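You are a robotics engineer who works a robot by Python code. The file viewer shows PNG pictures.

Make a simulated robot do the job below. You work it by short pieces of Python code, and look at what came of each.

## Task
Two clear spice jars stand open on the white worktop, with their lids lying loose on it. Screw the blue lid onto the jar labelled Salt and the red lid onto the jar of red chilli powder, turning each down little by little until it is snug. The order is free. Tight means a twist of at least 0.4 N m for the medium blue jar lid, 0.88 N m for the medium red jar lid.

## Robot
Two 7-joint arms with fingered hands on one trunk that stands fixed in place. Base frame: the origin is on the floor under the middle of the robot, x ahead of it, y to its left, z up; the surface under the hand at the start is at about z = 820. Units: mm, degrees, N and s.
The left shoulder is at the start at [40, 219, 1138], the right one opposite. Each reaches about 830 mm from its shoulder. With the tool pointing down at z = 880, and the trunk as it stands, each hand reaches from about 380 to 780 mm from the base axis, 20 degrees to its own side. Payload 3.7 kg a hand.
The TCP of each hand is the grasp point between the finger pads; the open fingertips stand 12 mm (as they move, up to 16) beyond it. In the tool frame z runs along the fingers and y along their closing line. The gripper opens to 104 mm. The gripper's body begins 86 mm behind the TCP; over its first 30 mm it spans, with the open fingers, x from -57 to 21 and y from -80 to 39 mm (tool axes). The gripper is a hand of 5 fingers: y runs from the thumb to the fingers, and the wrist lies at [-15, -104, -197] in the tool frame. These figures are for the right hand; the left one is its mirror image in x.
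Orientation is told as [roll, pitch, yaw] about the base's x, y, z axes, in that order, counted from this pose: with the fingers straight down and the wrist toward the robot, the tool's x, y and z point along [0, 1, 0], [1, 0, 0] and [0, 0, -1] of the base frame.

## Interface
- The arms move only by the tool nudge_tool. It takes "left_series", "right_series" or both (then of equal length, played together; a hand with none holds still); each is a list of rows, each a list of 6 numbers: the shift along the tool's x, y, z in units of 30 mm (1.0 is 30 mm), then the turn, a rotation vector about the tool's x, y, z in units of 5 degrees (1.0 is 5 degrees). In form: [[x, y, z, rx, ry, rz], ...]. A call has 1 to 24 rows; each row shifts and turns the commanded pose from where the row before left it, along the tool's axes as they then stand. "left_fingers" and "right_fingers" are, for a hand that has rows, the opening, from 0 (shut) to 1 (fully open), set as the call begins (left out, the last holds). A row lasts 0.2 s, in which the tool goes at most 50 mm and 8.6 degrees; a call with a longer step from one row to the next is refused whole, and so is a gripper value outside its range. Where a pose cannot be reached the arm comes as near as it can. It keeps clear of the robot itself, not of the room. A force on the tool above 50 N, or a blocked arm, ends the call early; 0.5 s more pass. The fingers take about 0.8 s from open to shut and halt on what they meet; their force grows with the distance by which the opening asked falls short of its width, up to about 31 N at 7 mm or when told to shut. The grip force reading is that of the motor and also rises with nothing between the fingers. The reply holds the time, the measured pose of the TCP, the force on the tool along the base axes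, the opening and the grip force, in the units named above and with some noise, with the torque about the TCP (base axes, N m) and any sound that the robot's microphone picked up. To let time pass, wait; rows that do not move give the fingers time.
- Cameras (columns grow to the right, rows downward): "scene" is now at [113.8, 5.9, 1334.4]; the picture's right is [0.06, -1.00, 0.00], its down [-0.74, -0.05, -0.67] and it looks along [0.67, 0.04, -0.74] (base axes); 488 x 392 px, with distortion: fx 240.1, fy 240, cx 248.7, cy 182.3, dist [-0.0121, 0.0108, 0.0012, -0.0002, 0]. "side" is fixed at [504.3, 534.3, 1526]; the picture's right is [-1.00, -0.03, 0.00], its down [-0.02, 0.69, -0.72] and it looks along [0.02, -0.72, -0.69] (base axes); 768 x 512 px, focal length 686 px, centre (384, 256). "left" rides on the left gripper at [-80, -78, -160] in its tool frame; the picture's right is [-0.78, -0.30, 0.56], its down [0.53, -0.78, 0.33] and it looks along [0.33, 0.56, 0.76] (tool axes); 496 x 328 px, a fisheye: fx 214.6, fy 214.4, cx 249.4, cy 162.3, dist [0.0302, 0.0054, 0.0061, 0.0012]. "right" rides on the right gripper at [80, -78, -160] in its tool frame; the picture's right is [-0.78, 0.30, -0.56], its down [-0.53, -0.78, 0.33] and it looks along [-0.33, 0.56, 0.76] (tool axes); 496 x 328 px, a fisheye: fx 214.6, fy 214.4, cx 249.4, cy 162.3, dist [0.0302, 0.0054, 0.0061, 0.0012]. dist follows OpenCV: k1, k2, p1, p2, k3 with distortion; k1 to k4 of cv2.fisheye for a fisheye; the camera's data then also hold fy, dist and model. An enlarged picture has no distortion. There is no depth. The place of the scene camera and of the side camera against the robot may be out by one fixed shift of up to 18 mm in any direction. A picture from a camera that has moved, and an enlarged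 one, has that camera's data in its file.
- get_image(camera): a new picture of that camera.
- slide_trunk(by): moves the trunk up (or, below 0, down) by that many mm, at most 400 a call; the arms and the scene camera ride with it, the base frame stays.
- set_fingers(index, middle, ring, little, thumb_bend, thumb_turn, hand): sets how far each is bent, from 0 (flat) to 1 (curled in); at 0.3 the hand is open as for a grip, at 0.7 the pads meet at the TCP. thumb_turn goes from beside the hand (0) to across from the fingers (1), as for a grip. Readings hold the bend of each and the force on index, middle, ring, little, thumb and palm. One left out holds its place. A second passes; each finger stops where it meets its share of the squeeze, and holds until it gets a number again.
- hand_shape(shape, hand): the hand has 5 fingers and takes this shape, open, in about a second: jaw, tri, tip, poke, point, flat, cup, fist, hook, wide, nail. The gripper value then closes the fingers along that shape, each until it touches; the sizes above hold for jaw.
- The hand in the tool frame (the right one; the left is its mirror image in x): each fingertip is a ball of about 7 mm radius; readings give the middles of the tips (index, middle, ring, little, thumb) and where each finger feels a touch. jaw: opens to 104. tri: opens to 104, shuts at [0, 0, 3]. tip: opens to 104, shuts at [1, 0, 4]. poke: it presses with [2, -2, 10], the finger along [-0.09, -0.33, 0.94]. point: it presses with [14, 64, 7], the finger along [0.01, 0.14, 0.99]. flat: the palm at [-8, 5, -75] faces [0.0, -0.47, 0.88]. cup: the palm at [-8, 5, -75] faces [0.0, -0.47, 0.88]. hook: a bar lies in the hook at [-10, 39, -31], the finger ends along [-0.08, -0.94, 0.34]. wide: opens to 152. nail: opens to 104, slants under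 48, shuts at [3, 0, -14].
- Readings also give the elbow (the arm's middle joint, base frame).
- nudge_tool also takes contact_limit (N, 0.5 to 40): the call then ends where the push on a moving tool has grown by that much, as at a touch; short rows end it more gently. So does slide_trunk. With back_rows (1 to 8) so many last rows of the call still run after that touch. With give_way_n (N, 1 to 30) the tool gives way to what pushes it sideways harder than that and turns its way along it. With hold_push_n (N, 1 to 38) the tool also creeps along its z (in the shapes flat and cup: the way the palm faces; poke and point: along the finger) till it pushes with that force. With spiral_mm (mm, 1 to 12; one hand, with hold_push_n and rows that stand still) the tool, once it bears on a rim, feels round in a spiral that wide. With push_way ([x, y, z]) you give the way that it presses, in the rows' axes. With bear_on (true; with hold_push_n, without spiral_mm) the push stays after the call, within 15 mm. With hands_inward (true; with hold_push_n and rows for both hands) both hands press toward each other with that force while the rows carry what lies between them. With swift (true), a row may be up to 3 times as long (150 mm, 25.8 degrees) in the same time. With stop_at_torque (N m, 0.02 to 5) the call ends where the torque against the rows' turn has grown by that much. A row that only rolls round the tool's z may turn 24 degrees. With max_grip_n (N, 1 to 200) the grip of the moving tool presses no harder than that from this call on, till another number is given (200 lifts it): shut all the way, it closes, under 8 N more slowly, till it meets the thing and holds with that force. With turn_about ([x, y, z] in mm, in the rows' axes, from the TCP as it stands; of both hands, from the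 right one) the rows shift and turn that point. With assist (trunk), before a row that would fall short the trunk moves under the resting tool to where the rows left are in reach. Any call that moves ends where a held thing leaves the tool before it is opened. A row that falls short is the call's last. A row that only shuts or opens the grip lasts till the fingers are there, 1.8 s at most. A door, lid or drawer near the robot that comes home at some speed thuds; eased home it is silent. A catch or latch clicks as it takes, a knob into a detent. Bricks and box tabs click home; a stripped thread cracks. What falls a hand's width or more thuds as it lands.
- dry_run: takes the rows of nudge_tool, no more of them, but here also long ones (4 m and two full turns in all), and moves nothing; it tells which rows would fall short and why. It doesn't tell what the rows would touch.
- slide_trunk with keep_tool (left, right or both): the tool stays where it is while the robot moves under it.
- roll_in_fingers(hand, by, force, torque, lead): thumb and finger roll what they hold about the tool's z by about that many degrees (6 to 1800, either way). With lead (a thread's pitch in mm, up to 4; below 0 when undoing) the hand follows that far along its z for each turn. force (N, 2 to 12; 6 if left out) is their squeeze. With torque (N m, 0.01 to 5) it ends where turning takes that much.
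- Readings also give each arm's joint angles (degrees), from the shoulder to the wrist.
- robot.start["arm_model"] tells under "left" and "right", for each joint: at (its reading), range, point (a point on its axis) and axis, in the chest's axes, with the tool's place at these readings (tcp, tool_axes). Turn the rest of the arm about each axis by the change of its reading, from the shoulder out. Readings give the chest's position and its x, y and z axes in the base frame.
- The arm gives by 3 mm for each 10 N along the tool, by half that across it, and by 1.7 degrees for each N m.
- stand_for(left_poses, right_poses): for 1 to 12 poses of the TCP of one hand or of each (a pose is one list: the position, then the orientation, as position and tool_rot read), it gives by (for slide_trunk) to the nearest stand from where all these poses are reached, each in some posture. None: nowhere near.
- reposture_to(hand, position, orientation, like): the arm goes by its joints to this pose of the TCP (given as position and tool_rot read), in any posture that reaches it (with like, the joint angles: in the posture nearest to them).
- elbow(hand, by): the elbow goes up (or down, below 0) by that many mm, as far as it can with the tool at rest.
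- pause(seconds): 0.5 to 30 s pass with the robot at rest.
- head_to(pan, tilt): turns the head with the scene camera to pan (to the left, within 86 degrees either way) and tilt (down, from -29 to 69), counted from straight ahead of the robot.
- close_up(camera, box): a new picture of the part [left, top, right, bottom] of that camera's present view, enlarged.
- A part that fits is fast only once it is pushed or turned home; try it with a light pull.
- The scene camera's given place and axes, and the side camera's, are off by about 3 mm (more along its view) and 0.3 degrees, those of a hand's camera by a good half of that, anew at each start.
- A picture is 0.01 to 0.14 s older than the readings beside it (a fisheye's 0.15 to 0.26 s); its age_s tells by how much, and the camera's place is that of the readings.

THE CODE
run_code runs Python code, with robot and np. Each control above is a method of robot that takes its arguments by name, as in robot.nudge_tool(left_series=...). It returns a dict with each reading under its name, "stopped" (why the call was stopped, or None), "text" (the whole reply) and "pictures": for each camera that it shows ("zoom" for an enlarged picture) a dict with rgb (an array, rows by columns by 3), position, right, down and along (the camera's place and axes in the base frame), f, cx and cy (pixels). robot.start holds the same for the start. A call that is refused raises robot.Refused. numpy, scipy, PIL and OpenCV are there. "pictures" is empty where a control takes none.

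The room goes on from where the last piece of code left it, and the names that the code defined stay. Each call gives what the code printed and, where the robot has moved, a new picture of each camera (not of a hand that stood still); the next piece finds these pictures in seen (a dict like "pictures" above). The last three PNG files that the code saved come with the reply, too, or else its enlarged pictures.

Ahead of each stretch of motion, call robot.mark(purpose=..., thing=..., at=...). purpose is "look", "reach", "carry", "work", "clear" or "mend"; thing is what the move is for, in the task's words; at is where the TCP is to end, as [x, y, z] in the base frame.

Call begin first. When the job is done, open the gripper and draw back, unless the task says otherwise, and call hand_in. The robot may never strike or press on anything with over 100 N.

Request:
begin()

```text
The code runs in /workdir/runs/start0.
time: 0.0
left_position: [468.9, 250.1, 1125.1]
left_tool_rot: [-0.1, 0.0, -0.1]
left_force: [0.6, -0.3, 0.8]
left_wrist_torque: [-0.03, 0.01, -0.01]
left_opening: 103.6
left_finger_force: 0.0
left_shape: jaw
left_bend: [0.3, 0.3, 0.3, 0.3, 0.3, 0.97]
left_finger forces: [0.1, 0.0, 0.1, 0.0, 0.1, 0.0]
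left_fingertips: [[-6.4, 57.5, 2.6], [10.5, 58.8, 4.6], [28.1, 59.4, -0.2], [42.9, 56.8, -18.3], [0.1, -59.4, 2.5]]
left_joint angles: [97.9, 57.0, -62.1, 111.9, -103.3, 98.3, -129.8]
left_elbow: [226.2, 474.2, 1172.4]
right_position: [494.0, -238.9, 1115.4]
right_tool_rot: [0.1, 0.1, -0.1]
right_force: [-0.2, -0.2, -0.5]
right_wrist_torque: [0.02, -0.02, 0.0]
right_opening: 103.7
right_finger_force: 0.0
right_shape: jaw
right_bend: [0.3, 0.3, 0.3, 0.3, 0.3, 0.97]
right_finger forces: [0.0, 0.0, 0.0, 0.0, 0.0, 0.0]
right_fingertips: [[5.9, 58.4, 3.0], [-10.7, 59.2, 4.1], [-28.3, 59.4, 0.2], [-42.5, 56.9, -19.1], [0.5, -58.7, 2.6]]
right_joint angles: [92.2, 52.1, -57.7, 108.0, -108.7, 99.4, -131.5]
right_elbow: [250.0, -458.6, 1155.3]
trunk travel left (down, up): [-375.0, 96.0]
chest position: [2.7, 0.0, 1137.6]
chest axes: [[1.0, -0.0002, -0.0019], [0.0002, 1.0, -0.0001], [0.0019, 0.0001, 1.0]]
head pan, tilt: [3.7, 47.5]
at 0 s; pictures: scene, right, left, side
```

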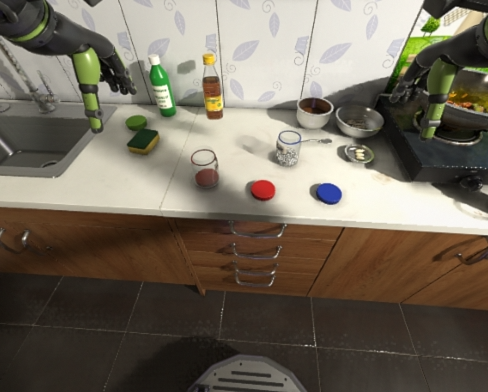

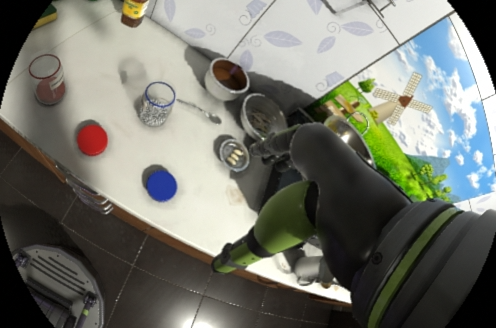

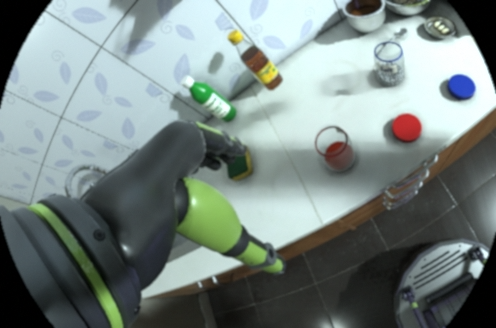

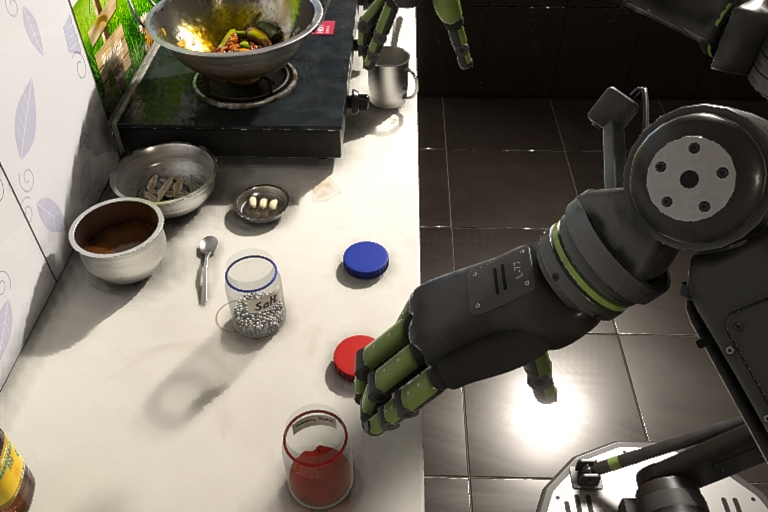

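```python
import numpy as np, cv2
from PIL import Image
print(robot.start.keys())
for k,v in robot.start['pictures'].items():
    print(k,{a:(b if a!='rgb' else b.shape) for a,b in v.items()})
Z={}
def cu(name,cam,box):
    r=robot.close_up(camera=cam,box=box)
    Z[name]=r['pictures']['zoom']
    Image.fromarray(Z[name]['rgb']).save(name+'.png')
    print(name,{a:(b if a!='rgb' else b.shape) for a,b in Z[name].items()})
cu('sc1','scene',[180,115,360,215])
cu('sd1','side',[200,220,410,360])
cu('sd2','side',[240,385,430,512])
print(robot.start['arm_model'])
```

```text
dict_keys(['stopped', 'text', 'time', 'left_position', 'left_tool_rot', 'left_force', 'left_wrist_torque', 'left_opening', 'left_finger_force', 'left_shape', 'left_bend', 'left_finger forces', 'left_fingertips', 'left_joint angles', 'left_elbow', 'right_position', 'right_tool_rot', 'right_force', 'right_wrist_torque', 'right_opening', 'right_finger_force', 'right_shape', 'right_bend', 'right_finger forces', 'right_fingertips', 'right_joint angles', 'right_elbow', 'trunk travel left (down, up)', 'chest position', 'chest axes', 'head pan, tilt', 'pictures', 'arm_model'])
scene {'position': array([ 113.8,    5.9, 1334.4]), 'right': array([ 0.0639, -0.998 ,  0.    ]), 'down': array([-0.7366, -0.0471, -0.6747]), 'along': array([ 0.6733,  0.0431, -0.7381]), 'f': 240.1, 'cx': 248.7, 'cy': 182.3, 'fy': 240.0, 'dist': array([-0.0121,  0.0108,  0.0012, -0.0002,  0.    ]), 'model': 'radial', 'age_s': 0.076, 'rgb': (392, 488, 3)}
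right {'position': array([ 416.7, -159.7, 1275.5]), 'right': array([ 0.2955, -0.7769,  0.556 ]), 'down': array([-0.7777, -0.5336, -0.3324]), 'along': array([ 0.555 , -0.3342, -0.7618]), 'f': 214.6, 'cx': 249.4, 'cy': 162.3, 'fy': 214.4, 'dist': array([0.0302, 0.0054, 0.0061, 0.0012]), 'model': 'fisheye', 'age_s': 0.196, 'rgb': (328, 496, 3)}
left {'position': array([ 391.7,  169.5, 1285.3]), 'right': array([-0.2971, -0.7753, -0.5575]), 'down': array([-0.7775,  0.5354, -0.3301]), 'along': array([ 0.5544,  0.3353, -0.7618]), 'f': 214.6, 'cx': 249.4, 'cy': 162.3, 'fy': 214.4, 'dist': array([0.0302, 0.0054, 0.0061, 0.0012]), 'model': 'fisheye', 'age_s': 0.227, 'rgb': (328, 496, 3)}
side {'position': array([ 504.3,  534.3, 1526. ]), 'right': array([-0.9997, -0.026 ,  0.    ]), 'down': array([-0.018 ,  0.6918, -0.7219]), 'along': array([ 0.0188, -0.7216, -0.692 ]), 'f': 686.1, 'cx': 384.0, 'cy': 256.0, 'age_s': 0.094, 'rgb': (512, 768, 3)}
sc1 {'position': array([ 113.8,    5.9, 1334.4]), 'right': array([ 0.0639, -0.998 ,  0.    ]), 'down': array([-0.7366, -0.0471, -0.6747]), 'along': array([ 0.6733,  0.0431, -0.7381]), 'f': 649.0, 'cx': 186.0, 'cy': 242.9, 'age_s': 0.076, 'rgb': (392, 488, 3)}
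sd1 {'position': array([ 504.3,  534.3, 1526. ]), 'right': array([-0.9997, -0.026 ,  0.    ]), 'down': array([-0.018 ,  0.6918, -0.7219]), 'along': array([ 0.0188, -0.7216, -0.692 ]), 'f': 2509.1, 'cx': 672.9, 'cy': 131.7, 'age_s': 0.094, 'rgb': (512, 768, 3)}
sd2 {'position': array([ 504.3,  534.3, 1526. ]), 'right': array([-0.9997, -0.026 ,  0.    ]), 'down': array([-0.018 ,  0.6918, -0.7219]), 'along': array([ 0.0188, -0.7216, -0.692 ]), 'f': 2766.0, 'cx': 581.5, 'cy': -520.1, 'age_s': 0.094, 'rgb': (512, 768, 3)}
{'left': {'at': [97.91, 56.98, -62.06, 111.91, -103.3, 98.26, -129.85], 'range': [[-66.0, 170.0], [-23.0, 147.0], [-147.0, 147.0], [2.0, 144.0], [-164.0, 164.0], [-115.0, 115.0], [-172.0, 172.0]], 'point': [[37.8, 150.5, 0.7], [37.8, 219.0, 0.7], [89.2, 298.8, 7.9], [222.3, 475.4, 36.2], [276.6, 416.2, 88.5], [359.9, 265.0, 187.6], [393.1, 265.0, 143.7]], 'axis': [[0.0, -1.0, -0.0001], [-0.1395, -0.0001, 0.9902], [-0.5395, -0.8385, -0.0761], [0.5122, -0.2552, -0.8201], [-0.4187, 0.7595, -0.4979], [0.6119, 0.641, 0.4633], [-0.6039, 0.0004, 0.7971]], 'slides': [False, False, False, False, False, False, False], 'tcp': [464.9, 249.9, -9.4], 'tool_axes': [[0.0, 1.0, -0.0005], [1.0, 0.0, 0.0026], [0.0026, -0.0005, -1.0]]}, 'right': {'at': [92.23, 52.05, -57.68, 108.02, -108.68, 99.45, -131.55], 'range': [[-66.0, 170.0], [-23.0, 147.0], [-147.0, 147.0], [2.0, 144.0], [-164.0, 164.0], [-115.0, 115.0], [-172.0, 172.0]], 'point': [[37.8, -150.7, 0.6], [37.8, -219.2, 0.6], [96.3, -294.3, 3.0], [245.6, -459.0, 19.8], [300.9, -401.6, 73.1], [385.0, -254.7, 177.8], [418.2, -254.7, 134.0]], 'axis': [[0.0, -1.0, -0.0001], [0.0408, 0.0001, -0.9992], [0.6144, -0.7886, 0.025], [-0.4557, -0.3288, 0.8272], [0.4224, 0.7381, 0.5261], [-0.5963, 0.6634, -0.452], [0.604, 0.0, -0.7969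]], 'slides': [False, False, False, False, False, False, False], 'tcp': [490.0, -239.7, -19.1], 'tool_axes': [[0.0002, 1.0, 0.0001], [1.0, -0.0002, 0.0028], [0.0028, 0.0001, -1.0]]}}
at 0 s; pictures: sc1.png, sd1.png, sd2.png
```

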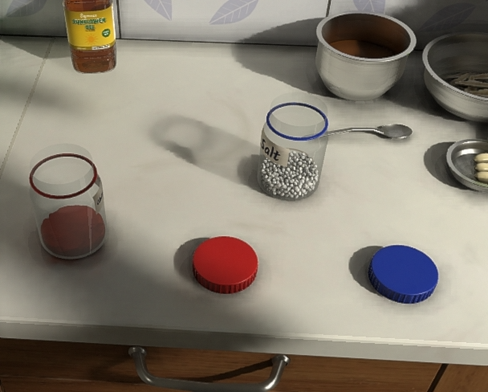

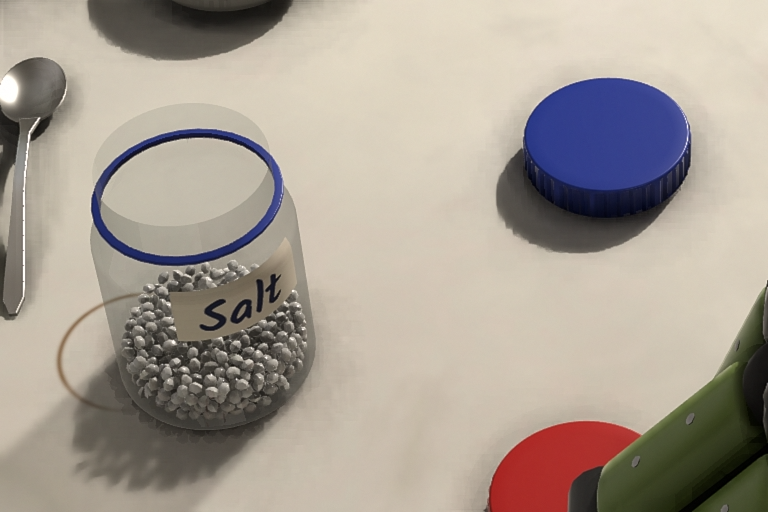

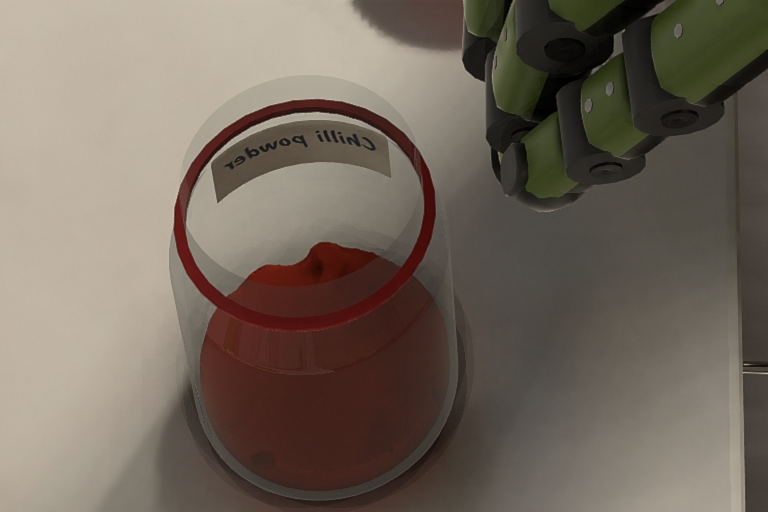

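```python
cu('sc_salt','scene',[249,115,331,181])
cu('sc_chi','scene',[164,137,246,203])
cu('sc_lids','scene',[245,150,349,234])
```

```text
sc_salt {'position': array([ 113.8,    5.9, 1334.4]), 'right': array([ 0.0639, -0.998 ,  0.    ]), 'down': array([-0.7366, -0.0471, -0.6747]), 'along': array([ 0.6733,  0.0431, -0.7381]), 'f': 1419.1, 'cx': -0.8, 'cy': 399.2, 'age_s': 0.076, 'rgb': (392, 488, 3)}
sc_chi {'position': array([ 113.8,    5.9, 1334.4]), 'right': array([ 0.0639, -0.998 ,  0.    ]), 'down': array([-0.7366, -0.0471, -0.6747]), 'along': array([ 0.6733,  0.0431, -0.7381]), 'f': 1422.8, 'cx': 503.3, 'cy': 269.0, 'age_s': 0.076, 'rgb': (392, 488, 3)}
sc_lids {'position': array([ 113.8,    5.9, 1334.4]), 'right': array([ 0.0639, -0.998 ,  0.    ]), 'down': array([-0.7366, -0.0471, -0.6747]), 'along': array([ 0.6733,  0.0431, -0.7381]), 'f': 1117.0, 'cx': 18.6, 'cy': 151.0, 'age_s': 0.076, 'rgb': (392, 488, 3)}
at 0 s; pictures: sc_salt.png, sc_chi.png, sc_lids.png
```

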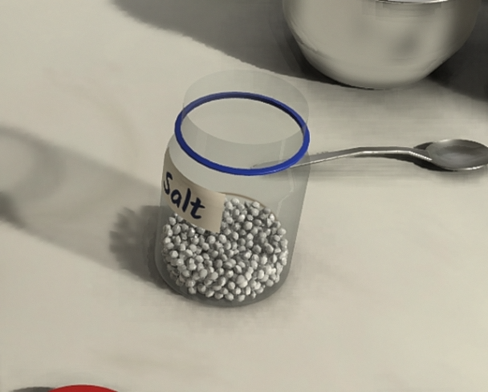

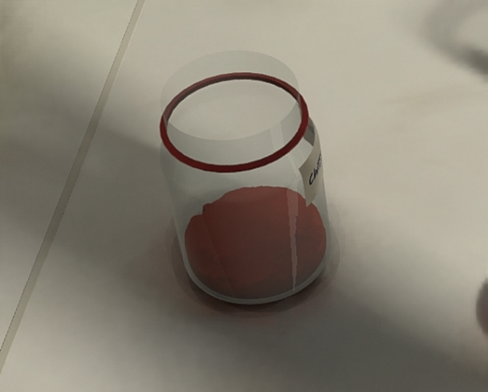

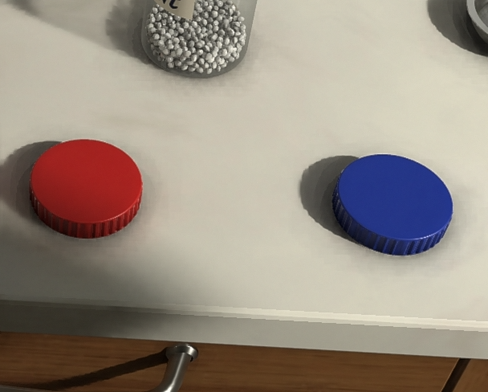

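```python
cu('r_salt','right',[105,65,215,140])
cu('r_lids','right',[55,110,205,210])
cu('r_chi','right',[5,45,105,115])
```

```text
r_salt {'position': array([ 416.7, -159.7, 1275.5]), 'right': array([ 0.2955, -0.7769,  0.556 ]), 'down': array([-0.7777, -0.5336, -0.3324]), 'along': array([ 0.555 , -0.3342, -0.7618]), 'f': 729.0, 'cx': 613.9, 'cy': 493.1, 'age_s': 0.196, 'rgb': (496, 496, 3)}
r_lids {'position': array([ 416.7, -159.7, 1275.5]), 'right': array([ 0.2955, -0.7769,  0.556 ]), 'down': array([-0.7777, -0.5336, -0.3324]), 'along': array([ 0.555 , -0.3342, -0.7618]), 'f': 482.1, 'cx': 596.7, 'cy': 255.3, 'age_s': 0.196, 'rgb': (496, 496, 3)}
r_chi {'position': array([ 416.7, -159.7, 1275.5]), 'right': array([ 0.2955, -0.7769,  0.556 ]), 'down': array([-0.7777, -0.5336, -0.3324]), 'along': array([ 0.555 , -0.3342, -0.7618]), 'f': 263.3, 'cx': 564.4, 'cy': 564.4, 'age_s': 0.196, 'rgb': (496, 496, 3)}
at 0 s; pictures: r_salt.png, r_lids.png, r_chi.png
```

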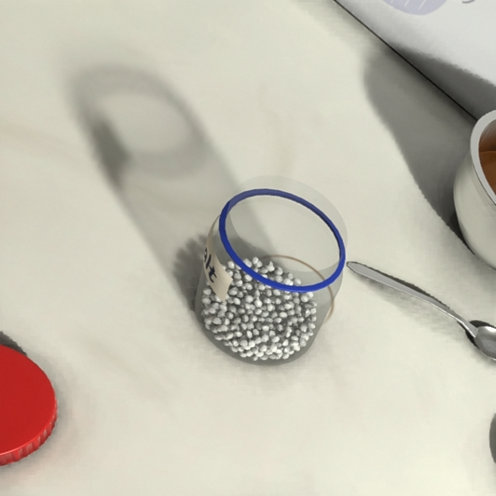

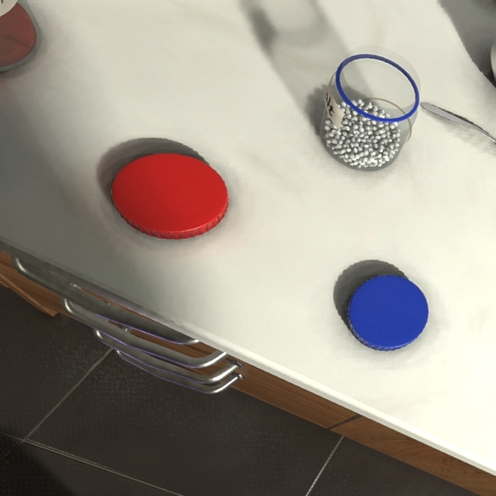

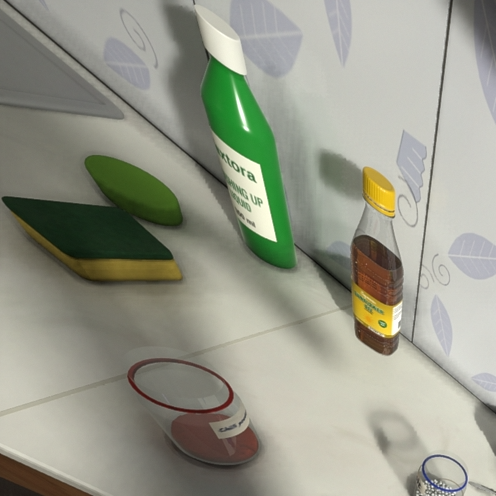

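```python
cu('l_salt','left',[340,30,440,96])
cu('l_lids','left',[375,65,495,148])
cu('l_chi','left',[285,115,385,181])
```

```text
l_salt {'position': array([ 391.7,  169.5, 1285.3]), 'right': array([-0.2971, -0.7753, -0.5575]), 'down': array([-0.7775,  0.5354, -0.3301]), 'along': array([ 0.5544,  0.3353, -0.7618]), 'f': 542.2, 'cx': -250.0, 'cy': 598.3, 'age_s': 0.227, 'rgb': (496, 496, 3)}
l_lids {'position': array([ 391.7,  169.5, 1285.3]), 'right': array([-0.2971, -0.7753, -0.5575]), 'down': array([-0.7775,  0.5354, -0.3301]), 'along': array([ 0.5544,  0.3353, -0.7618]), 'f': 239.6, 'cx': -18.0, 'cy': 513.7, 'age_s': 0.227, 'rgb': (496, 496, 3)}
l_chi {'position': array([ 391.7,  169.5, 1285.3]), 'right': array([-0.2971, -0.7753, -0.5575]), 'down': array([-0.7775,  0.5354, -0.3301]), 'along': array([ 0.5544,  0.3353, -0.7618]), 'f': 879.3, 'cx': -147.6, 'cy': 316.3, 'age_s': 0.227, 'rgb': (496, 496, 3)}
at 0 s; pictures: l_salt.png, l_lids.png, l_chi.png
```

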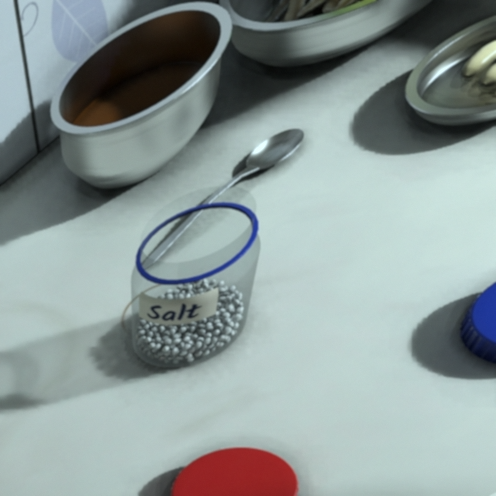

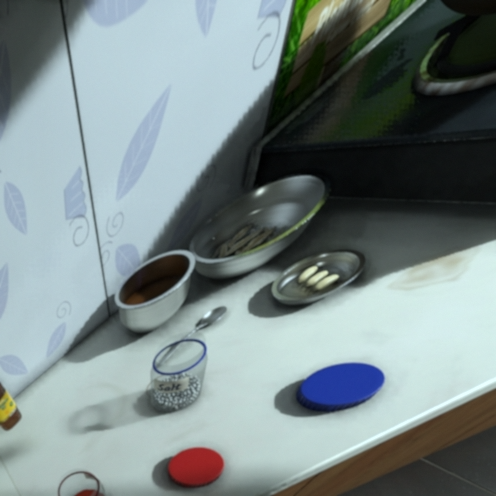

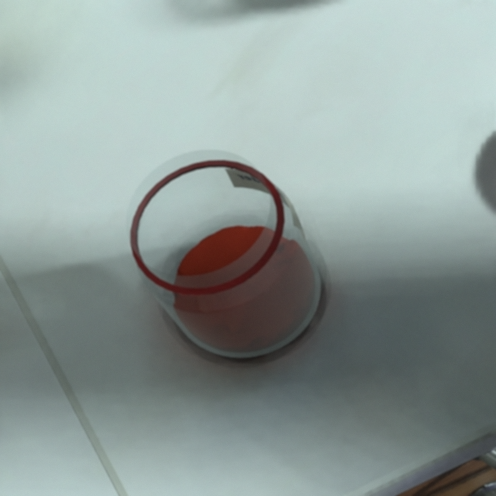

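```python
from scipy.optimize import least_squares
from scipy import ndimage as ndi
def ray(p,u,v):
    u=np.asarray(u,float);v=np.asarray(v,float)
    x=(u-p['cx'])/p['f']; y=(v-p['cy'])/p.get('fy',p['f'])
    if p.get('model')=='fisheye':
        pts=cv2.fisheye.undistortPoints(np.stack([x,y],-1).reshape(-1,1,2),np.eye(3),np.array(p['dist'])).reshape(-1,2); x=pts[:,0].reshape(u.shape);y=pts[:,1].reshape(u.shape)
    elif p.get('model')=='radial':
        pts=cv2.undistortPoints(np.stack([x,y],-1).reshape(-1,1,2),np.eye(3),np.array(p['dist'])).reshape(-1,2); x=pts[:,0].reshape(u.shape);y=pts[:,1].reshape(u.shape)
    d=x[...,None]*p['right']+y[...,None]*p['down']+p['along']
    return d/np.linalg.norm(d,axis=-1,keepdims=True)
def onz(p,u,v,z,sh=0):
    d=ray(p,u,v); o=p['position']+sh
    t=(z-o[2])/d[...,2]
    return o+t[...,None]*d
def proj(p,X,sh=0):
    X=np.asarray(X,float)-(p['position']+sh)
    a=X@p['right'];b=X@p['down'];c=X@p['along']
    if p.get('model')=='fisheye':
        r=np.hypot(a,b);th=np.arctan2(r,c);k=p['dist'];td=th*(1+k[0]*th**2+k[1]*th**4+k[2]*th**6+k[3]*th**8)
        x=a/r*td;y=b/r*td
    else:
        x=a/c;y=b/c
        if p.get('model')=='radial':
            k=p['dist'];r2=x*x+y*y;s=1+k[0]*r2+k[1]*r2*r2
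            x,y=x*s+2*k[2]*x*y+k[3]*(r2+2*x*x),y*s+k[2]*(r2+2*y*y)+2*k[3]*x*y
    return np.stack([p['cx']+p['f']*x,p['cy']+p.get('fy',p['f'])*y],-1)
def bluemask(im):
    a=im.astype(int);return (a[...,2]-a[...,0]>35)&(a[...,2]-a[...,1]>25)
def redmask(im):
    a=im.astype(int);return (a[...,0]>1.7*a[...,1])&(a[...,0]>1.7*a[...,2])&(a[...,0]>45)
def comp(m,pt):
    l,n=ndi.label(m,np.ones((3,3))); yy,xx=np.nonzero(m); i=np.argmin((xx-pt[0])**2+(yy-pt[1])**2); return l==l[yy[i],xx[i]]
def cfit(P):
    A=np.c_[2*P[:,:2],np.ones(len(P))];s=np.linalg.lstsq(A,(P[:,:2]**2).sum(1),rcond=None)[0]
    return s[:2],np.sqrt(s[2]+s[:2]@s[:2])
ringpix={}
for n,pt in [('sc_salt',(178,130)),('sd1',(95,205)),('r_salt',(222,230)),('l_salt',(140,265))]:
    m=comp(bluemask(Z[n]['rgb']),pt); yy,xx=np.nonzero(m); ringpix[n]=(xx,yy)
    for z in (890,900,910):
        c,r=cfit(onz(Z[n],xx,yy,z)); print(n,z,c.round(1),round(r,1),len(xx))
```

```text
sc_salt 890 [712.7 -80.5] 32.8 1318
sc_salt 900 [699.2 -78.5] 32.1 1318
sc_salt 910 [685.7 -76.6] 31.4 1318
sd1 890 [694.2 -92.2] 32.4 3230
sd1 900 [691.2 -82.4] 31.9 3230
sd1 910 [688.2 -72.5] 31.4 3230
r_salt 890 [714.  -72.9] 32.9 1814
r_salt 900 [706.3 -75.1] 32.1 1814
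r_salt 910 [698.6 -77.4] 31.2 1814
l_salt 890 [715.7 -87.1] 33.0 1476
l_salt 900 [707.5 -80.6] 32.1 1476
l_salt 910 [699.3 -74.1] 31.3 1476
at 0 s; pictures: none, as the robot has not moved
```

```python
from PIL import ImageDraw
cu('r_chi2','right',[20,50,80,110])
cu('r_red','right',[67,115,117,165])
cu('r_blue','right',[137,160,187,210])
cu('l_red','left',[381,103,431,153])
cu('l_blue','left',[436,62,486,112])
def show(names,out,cols=3,s=1):
    ims=[Image.fromarray(Z[n]['rgb']) if isinstance(n,str) else n for n in names]
    w=max(i.width for i in ims);h=max(i.height for i in ims)
    rows=(len(ims)+cols-1)//cols
    M=Image.new('RGB',(w*cols,h*rows))
    for k,i in enumerate(ims): M.paste(i,((k%cols)*w,(k//cols)*h))
    M.save(out)
show(['r_chi2','r_red','r_blue','l_red','l_blue'],'m.png')
```

```text
r_chi2 {'position': array([ 416.7, -159.7, 1275.5]), 'right': array([ 0.2955, -0.7769,  0.556 ]), 'down': array([-0.7777, -0.5336, -0.3324]), 'along': array([ 0.555 , -0.3342, -0.7618]), 'f': 270.1, 'cx': 579.0, 'cy': 579.0, 'age_s': 0.196, 'rgb': (496, 496, 3)}
r_red {'position': array([ 416.7, -159.7, 1275.5]), 'right': array([ 0.2955, -0.7769,  0.556 ]), 'down': array([-0.7777, -0.5336, -0.3324]), 'along': array([ 0.555 , -0.3342, -0.7618]), 'f': 1199.5, 'cx': 1333.2, 'cy': 411.3, 'age_s': 0.196, 'rgb': (496, 496, 3)}
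r_blue {'position': array([ 416.7, -159.7, 1275.5]), 'right': array([ 0.2955, -0.7769,  0.556 ]), 'down': array([-0.7777, -0.5336, -0.3324]), 'along': array([ 0.555 , -0.3342, -0.7618]), 'f': 1753.3, 'cx': 1018.8, 'cy': 41.8, 'age_s': 0.196, 'rgb': (496, 496, 3)}
l_red {'position': array([ 391.7,  169.5, 1285.3]), 'right': array([-0.2971, -0.7753, -0.5575]), 'down': array([-0.7775,  0.5354, -0.3301]), 'along': array([ 0.5544,  0.3353, -0.7618]), 'f': 1172.0, 'cx': -812.4, 'cy': 490.5, 'age_s': 0.227, 'rgb': (496, 496, 3)}
l_blue {'position': array([ 391.7,  169.5, 1285.3]), 'right': array([-0.2971, -0.7753, -0.5575]), 'down': array([-0.7775,  0.5354, -0.3301]), 'along': array([ 0.5544,  0.3353, -0.7618]), 'f': 270.7, 'cx': -84.6, 'cy': 580.3, 'age_s': 0.227, 'rgb': (496, 496, 3)}
at 0 s; pictures: l_red.png, l_blue.png, m.png
```

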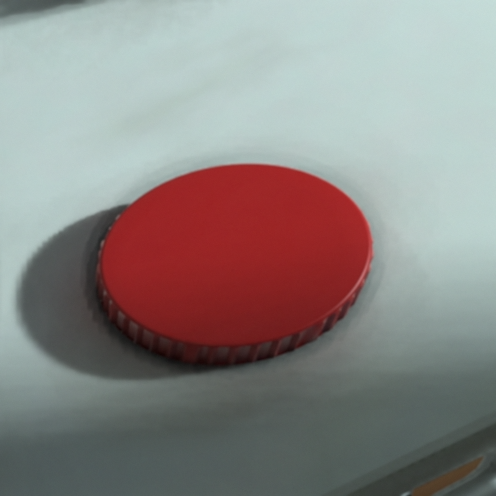

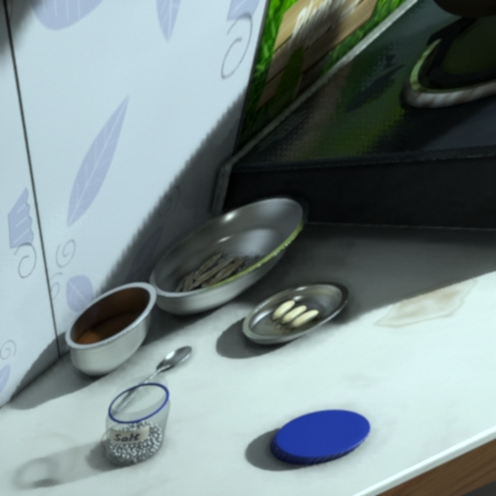

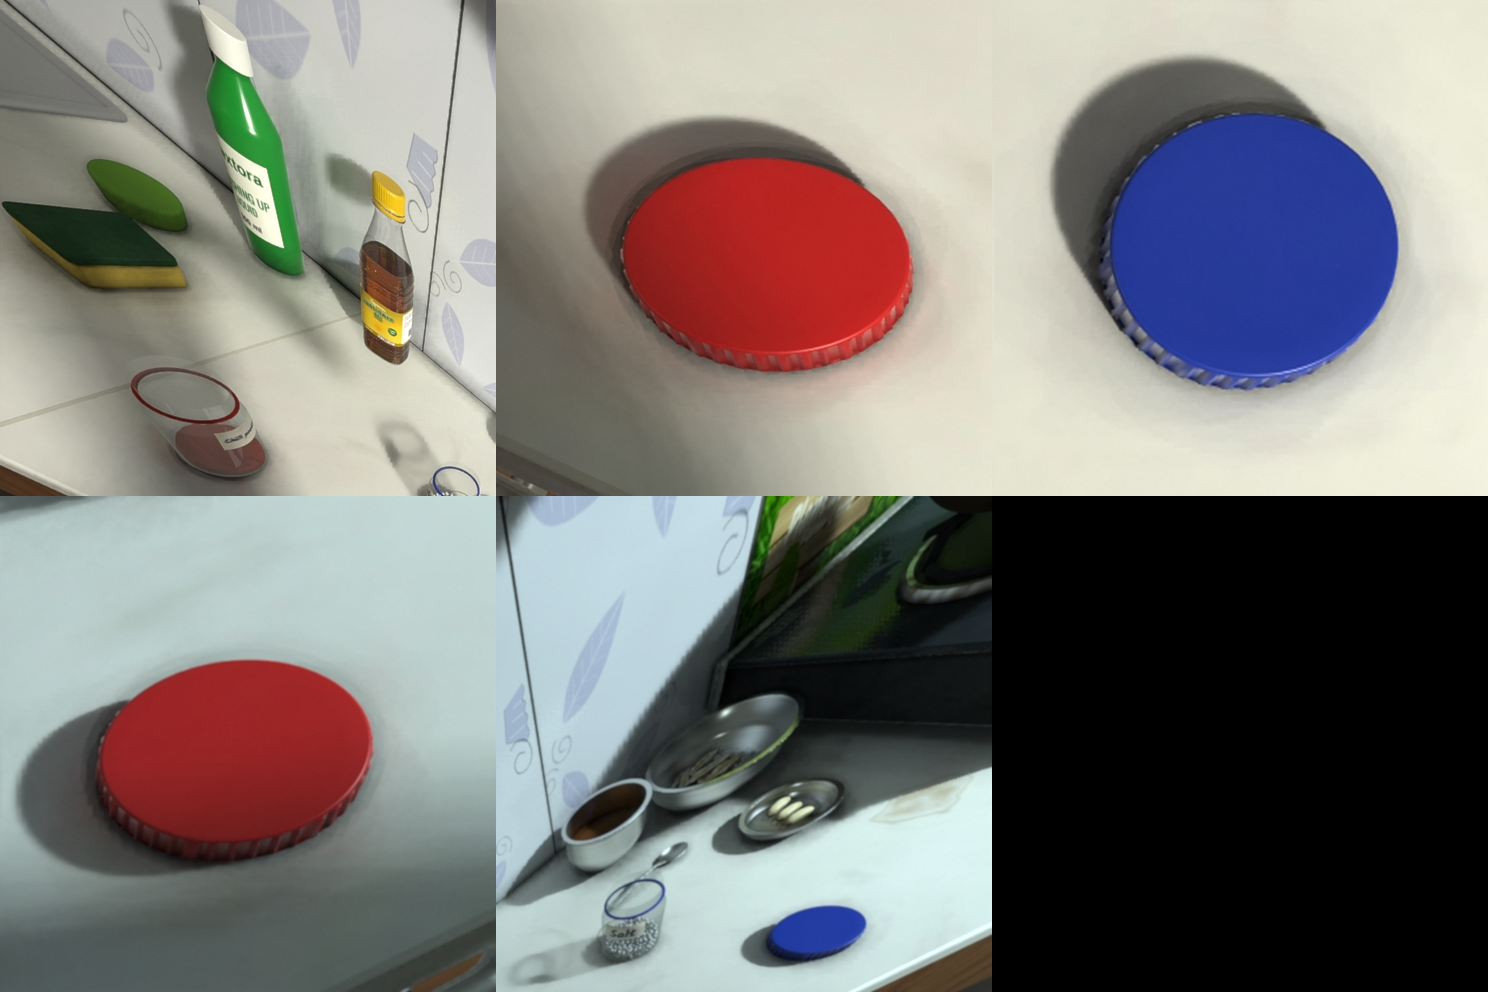

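```python
def contour(m):
    m=ndi.binary_fill_holes(ndi.binary_closing(m,iterations=2))
    c=max(cv2.findContours(m.astype(np.uint8),cv2.RETR_EXTERNAL,cv2.CHAIN_APPROX_NONE)[0],key=len)
    h=cv2.convexHull(c); mm=np.zeros(m.shape,np.uint8); cv2.fillConvexPoly(mm,h,1)
    c=max(cv2.findContours(mm,cv2.RETR_EXTERNAL,cv2.CHAIN_APPROX_NONE)[0],key=len)[:,0,:]
    return c[::4].astype(float)
def cyl_res(p,c,cx,cy,z0,z1,R,sh=0):
    A=onz(p,c[:,0],c[:,1],z0,sh)[:,:2]-[cx,cy];B=onz(p,c[:,0],c[:,1],z1,sh)[:,:2]-[cx,cy]
    d=B-A;t=np.clip(-(A*d).sum(1)/(d*d).sum(1),0,1)
    return np.linalg.norm(A+t[:,None]*d,axis=1)-R
lidv={'blue':[('sc_lids',(395,200)),('sd1',(610,140)),('r_blue',(260,250)),('l_blue',(320,435))],
      'red':[('sc_lids',(85,180)),('r_red',(270,250)),('l_red',(240,250))]}
C={}
for k,vs in lidv.items():
    for n,pt in vs:
        C[k,n]=contour(comp((bluemask if k=='blue' else redmask)(Z[n]['rgb']),pt))
# chilli ring points
def ringred(n,guess,R=32,tol=4.5,sh=0):
    a=Z[n]['rgb'].astype(int); m=(a[...,0]>1.6*a[...,1])&(a[...,0]>1.5*a[...,2])&(a[...,0]>35)
    return m
for n in ['sc_chi','sd2','r_chi2','l_chi']:
    Image.fromarray((ringred(n,0)*255).astype(np.uint8)).convert('RGB').save('/tmp/'+n+'.png')
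show([Image.open('/tmp/'+n+'.png') for n in ['sc_chi','sd2','r_chi2','l_chi']],'m.png',cols=2)
def res(x):
    out=[]
    for (k,n),c in C.items():
        sh=x[9:12] if n.startswith('sc') else x[12:15] if n.startswith('sd') else 0
        if k=='blue': out.append(cyl_res(Z[n],c,x[0],x[1],x[8],x[2],x[3],sh))
        else: out.append(cyl_res(Z[n],c,x[4],x[5],x[8],x[6],x[7],sh))
    for n,(xx,yy) in ringpix.items():
        sh=x[9:12] if n.startswith('sc') else x[12:15] if n.startswith('sd') else 0
        P=onz(Z[n],xx[::10],yy[::10],x[17],sh); out.append(np.linalg.norm(P[:,:2]-x[15:17],axis=1)-x[18])
    out.append((x[9:12]-x[12:15])*0.7)
    return np.concatenate(out)
x0=np.array([560,-180,835,33,560,-5,835,33,820,12,0,0,12,0,0,702,-77,906,31.6])
s=least_squares(res,x0,loss='soft_l1'); print(s.x.round(1), np.std(s.fun)); XF=s.x
```

```text
[ 5.615e+02 -1.870e+02  8.328e+02  3.280e+01  5.616e+02 -6.100e+00
  8.322e+02  3.380e+01  8.244e+02  1.410e+01  1.000e-01 -2.500e+00
  1.200e+01  2.700e+00  2.200e+00  7.022e+02 -7.640e+01  9.058e+02
  3.170e+01] 1.0716827893862155
at 0 s; pictures: r_chi2.png, l_chi.png, m.png
```

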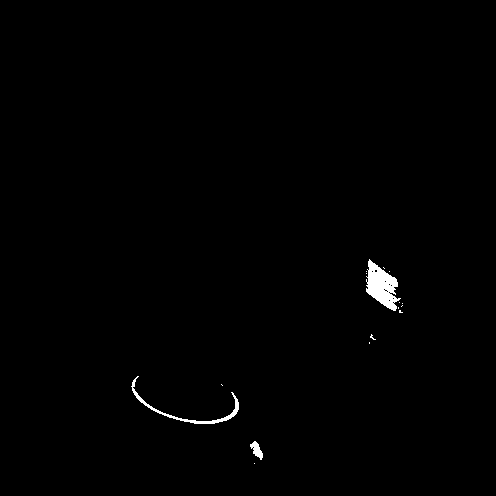

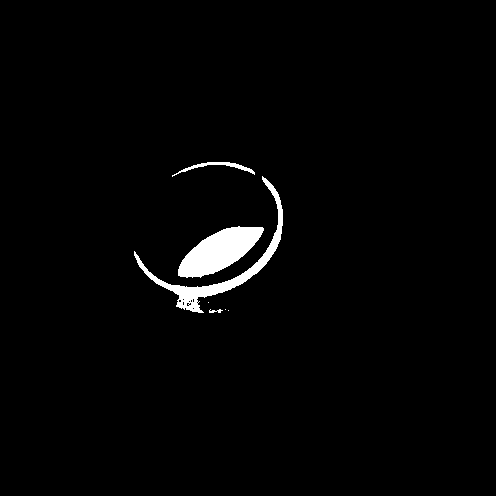

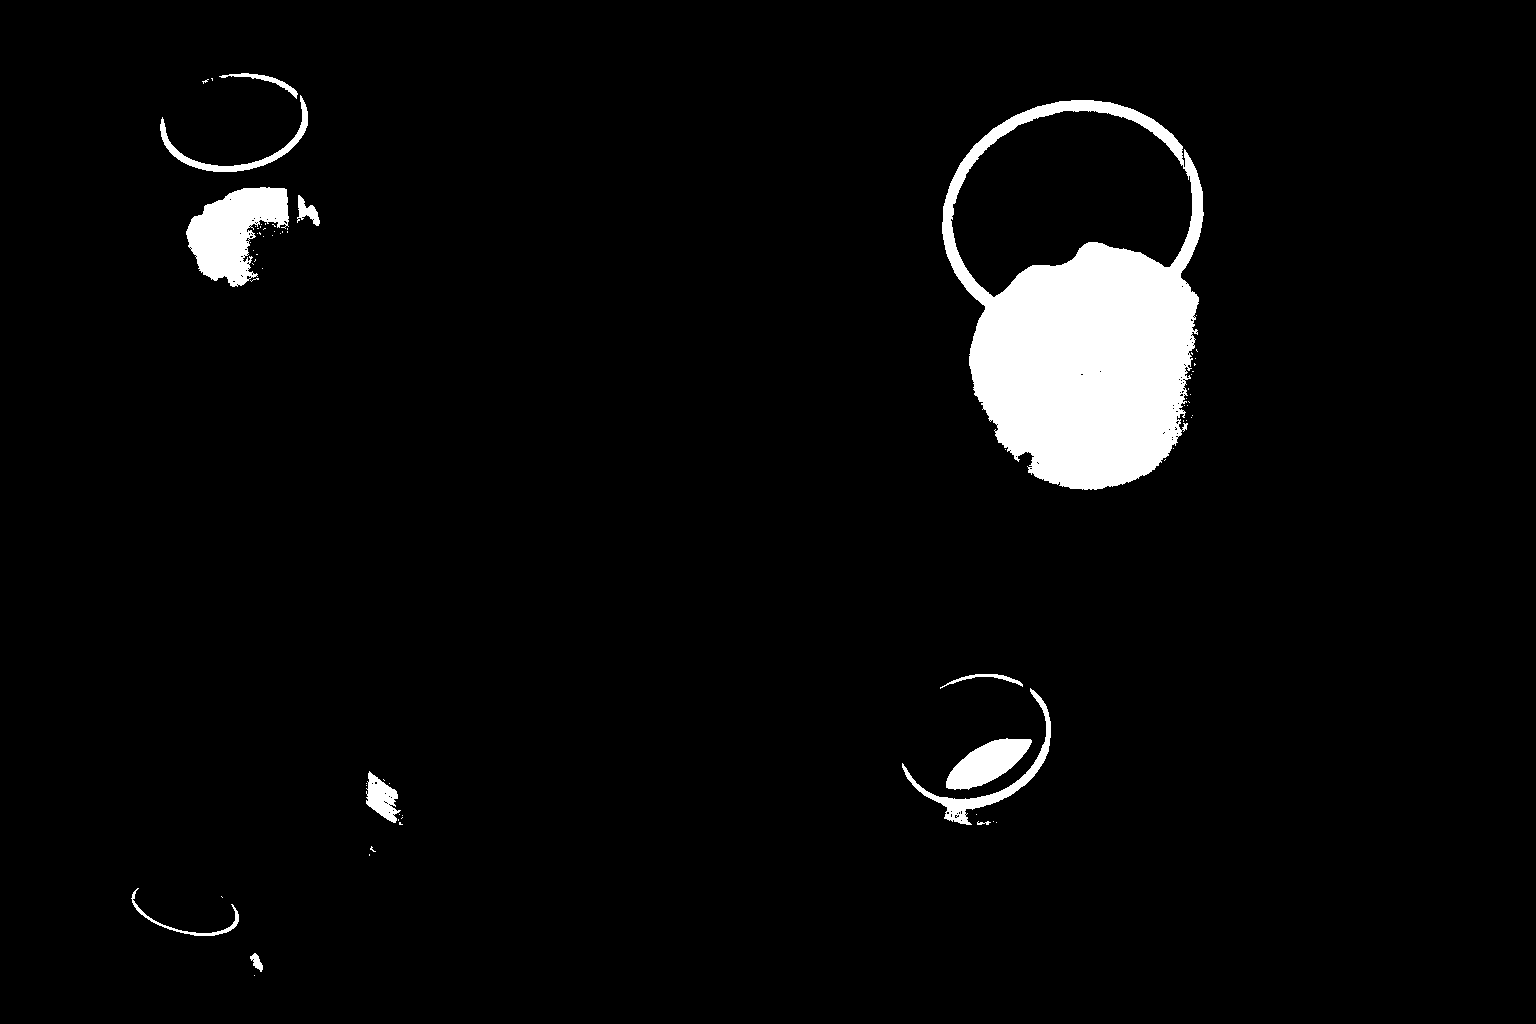

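```python
np.set_printoptions(suppress=True,linewidth=160)
SH={'sc':XF[9:12],'sd':XF[12:15]}
def shf(n): return SH.get(n[:2],0)
rp={}
for n in ['sc_chi','sd2','r_chi2','l_chi']:
    m=ringred(n,0); yy,xx=np.nonzero(m)
    if n=='sc_chi': k=yy<178
    if n=='sd2': k=(yy<238)|((yy<285)&(xx<215))
    if n=='r_chi2': k=(yy>360)&(yy<430)&(xx<245)
    if n=='l_chi':
        m=m&~comp(m,(220,250)); yy,xx=np.nonzero(m); k=(yy<296)&~((xx>170)&(xx<205)&(yy>285))
    rp[n]=(xx[k],yy[k])
    for z in (900,906,912):
        c,r=cfit(onz(Z[n],xx[k],yy[k],z,shf(n))); print(n,z,c.round(1),round(r,1))
def res2(x):
    return np.concatenate([np.linalg.norm(onz(Z[n],xx,yy,x[2],shf(n))[:,:2]-x[:2],axis=1)[np.linspace(0,len(xx)-1,200).astype(int)]-x[3] for n,(xx,yy) in rp.items()])
s=least_squares(res2,[590,130,906,32]);print(s.x.round(1),s.fun.std())
def circ(c,z,R,n=72):
    a=np.linspace(0,2*np.pi,n,endpoint=False);return np.c_[c[0]+R*np.cos(a),c[1]+R*np.sin(a),np.full(n,z)]
def over(p,circs,sh=0,s=2,box=None):
    if isinstance(p,str): sh=shf(p);p=Z[p]
    im=Image.fromarray(p['rgb']);im=im.resize((im.width*s,im.height*s),Image.LANCZOS);d=ImageDraw.Draw(im)
    for X,col in circs:
        for u,v in (proj(p,X,sh)+0.5)*s: d.ellipse([u-1,v-1,u+1,v+1],fill=col)
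    if box: im=im.crop([b*s for b in box])
    return im
S=(702.2,-76.4);CH=s.x[:2]
over('sd1',[(circ(S,905.8,31.7),'yellow'),(circ(S,918,29.5),'red'),(circ(S,820,34),'lime'),(circ((561.5,-187),833,33),'yellow'),(circ((561.5,-187),820,33),'lime')]).save('a.png')
over('sd2',[(circ(CH,s.x[2],s.x[3]),'yellow'),(circ(CH,s.x[2]+12,30.5),'red'),(circ(CH,820,35),'lime')]).save('b.png')
over('sc_lids',[(circ((561.5,-187),833,33),'yellow'),(circ((561.5,-187),820,33),'lime'),(circ((561.6,-6.1),833,33.8),'yellow'),(circ((561.6,-6.1),820,33.8),'lime')],s=3).save('c.png')
```

```text
sc_chi 900 [605.5 159.3] 32.0
sc_chi 906 [598.9 157.2] 31.5
sc_chi 912 [592.3 155.1] 31.1
sd2 900 [597.5 155.5] 32.0
sd2 906 [596.7 159.2] 31.7
sd2 912 [595.9 162.8] 31.4
r_chi2 900 [600.8 163.1] 32.1
r_chi2 906 [597.9 157.9] 31.6
r_chi2 912 [595.  152.8] 31.0
l_chi 900 [600.7 157.7] 32.2
l_chi 906 [597.5 157.8] 31.7
l_chi 912 [594.2 158. ] 31.2
[597.5 157.8 906.4  31.4] 1.146117778519551
at 0 s; pictures: a.png, b.png, c.png
```

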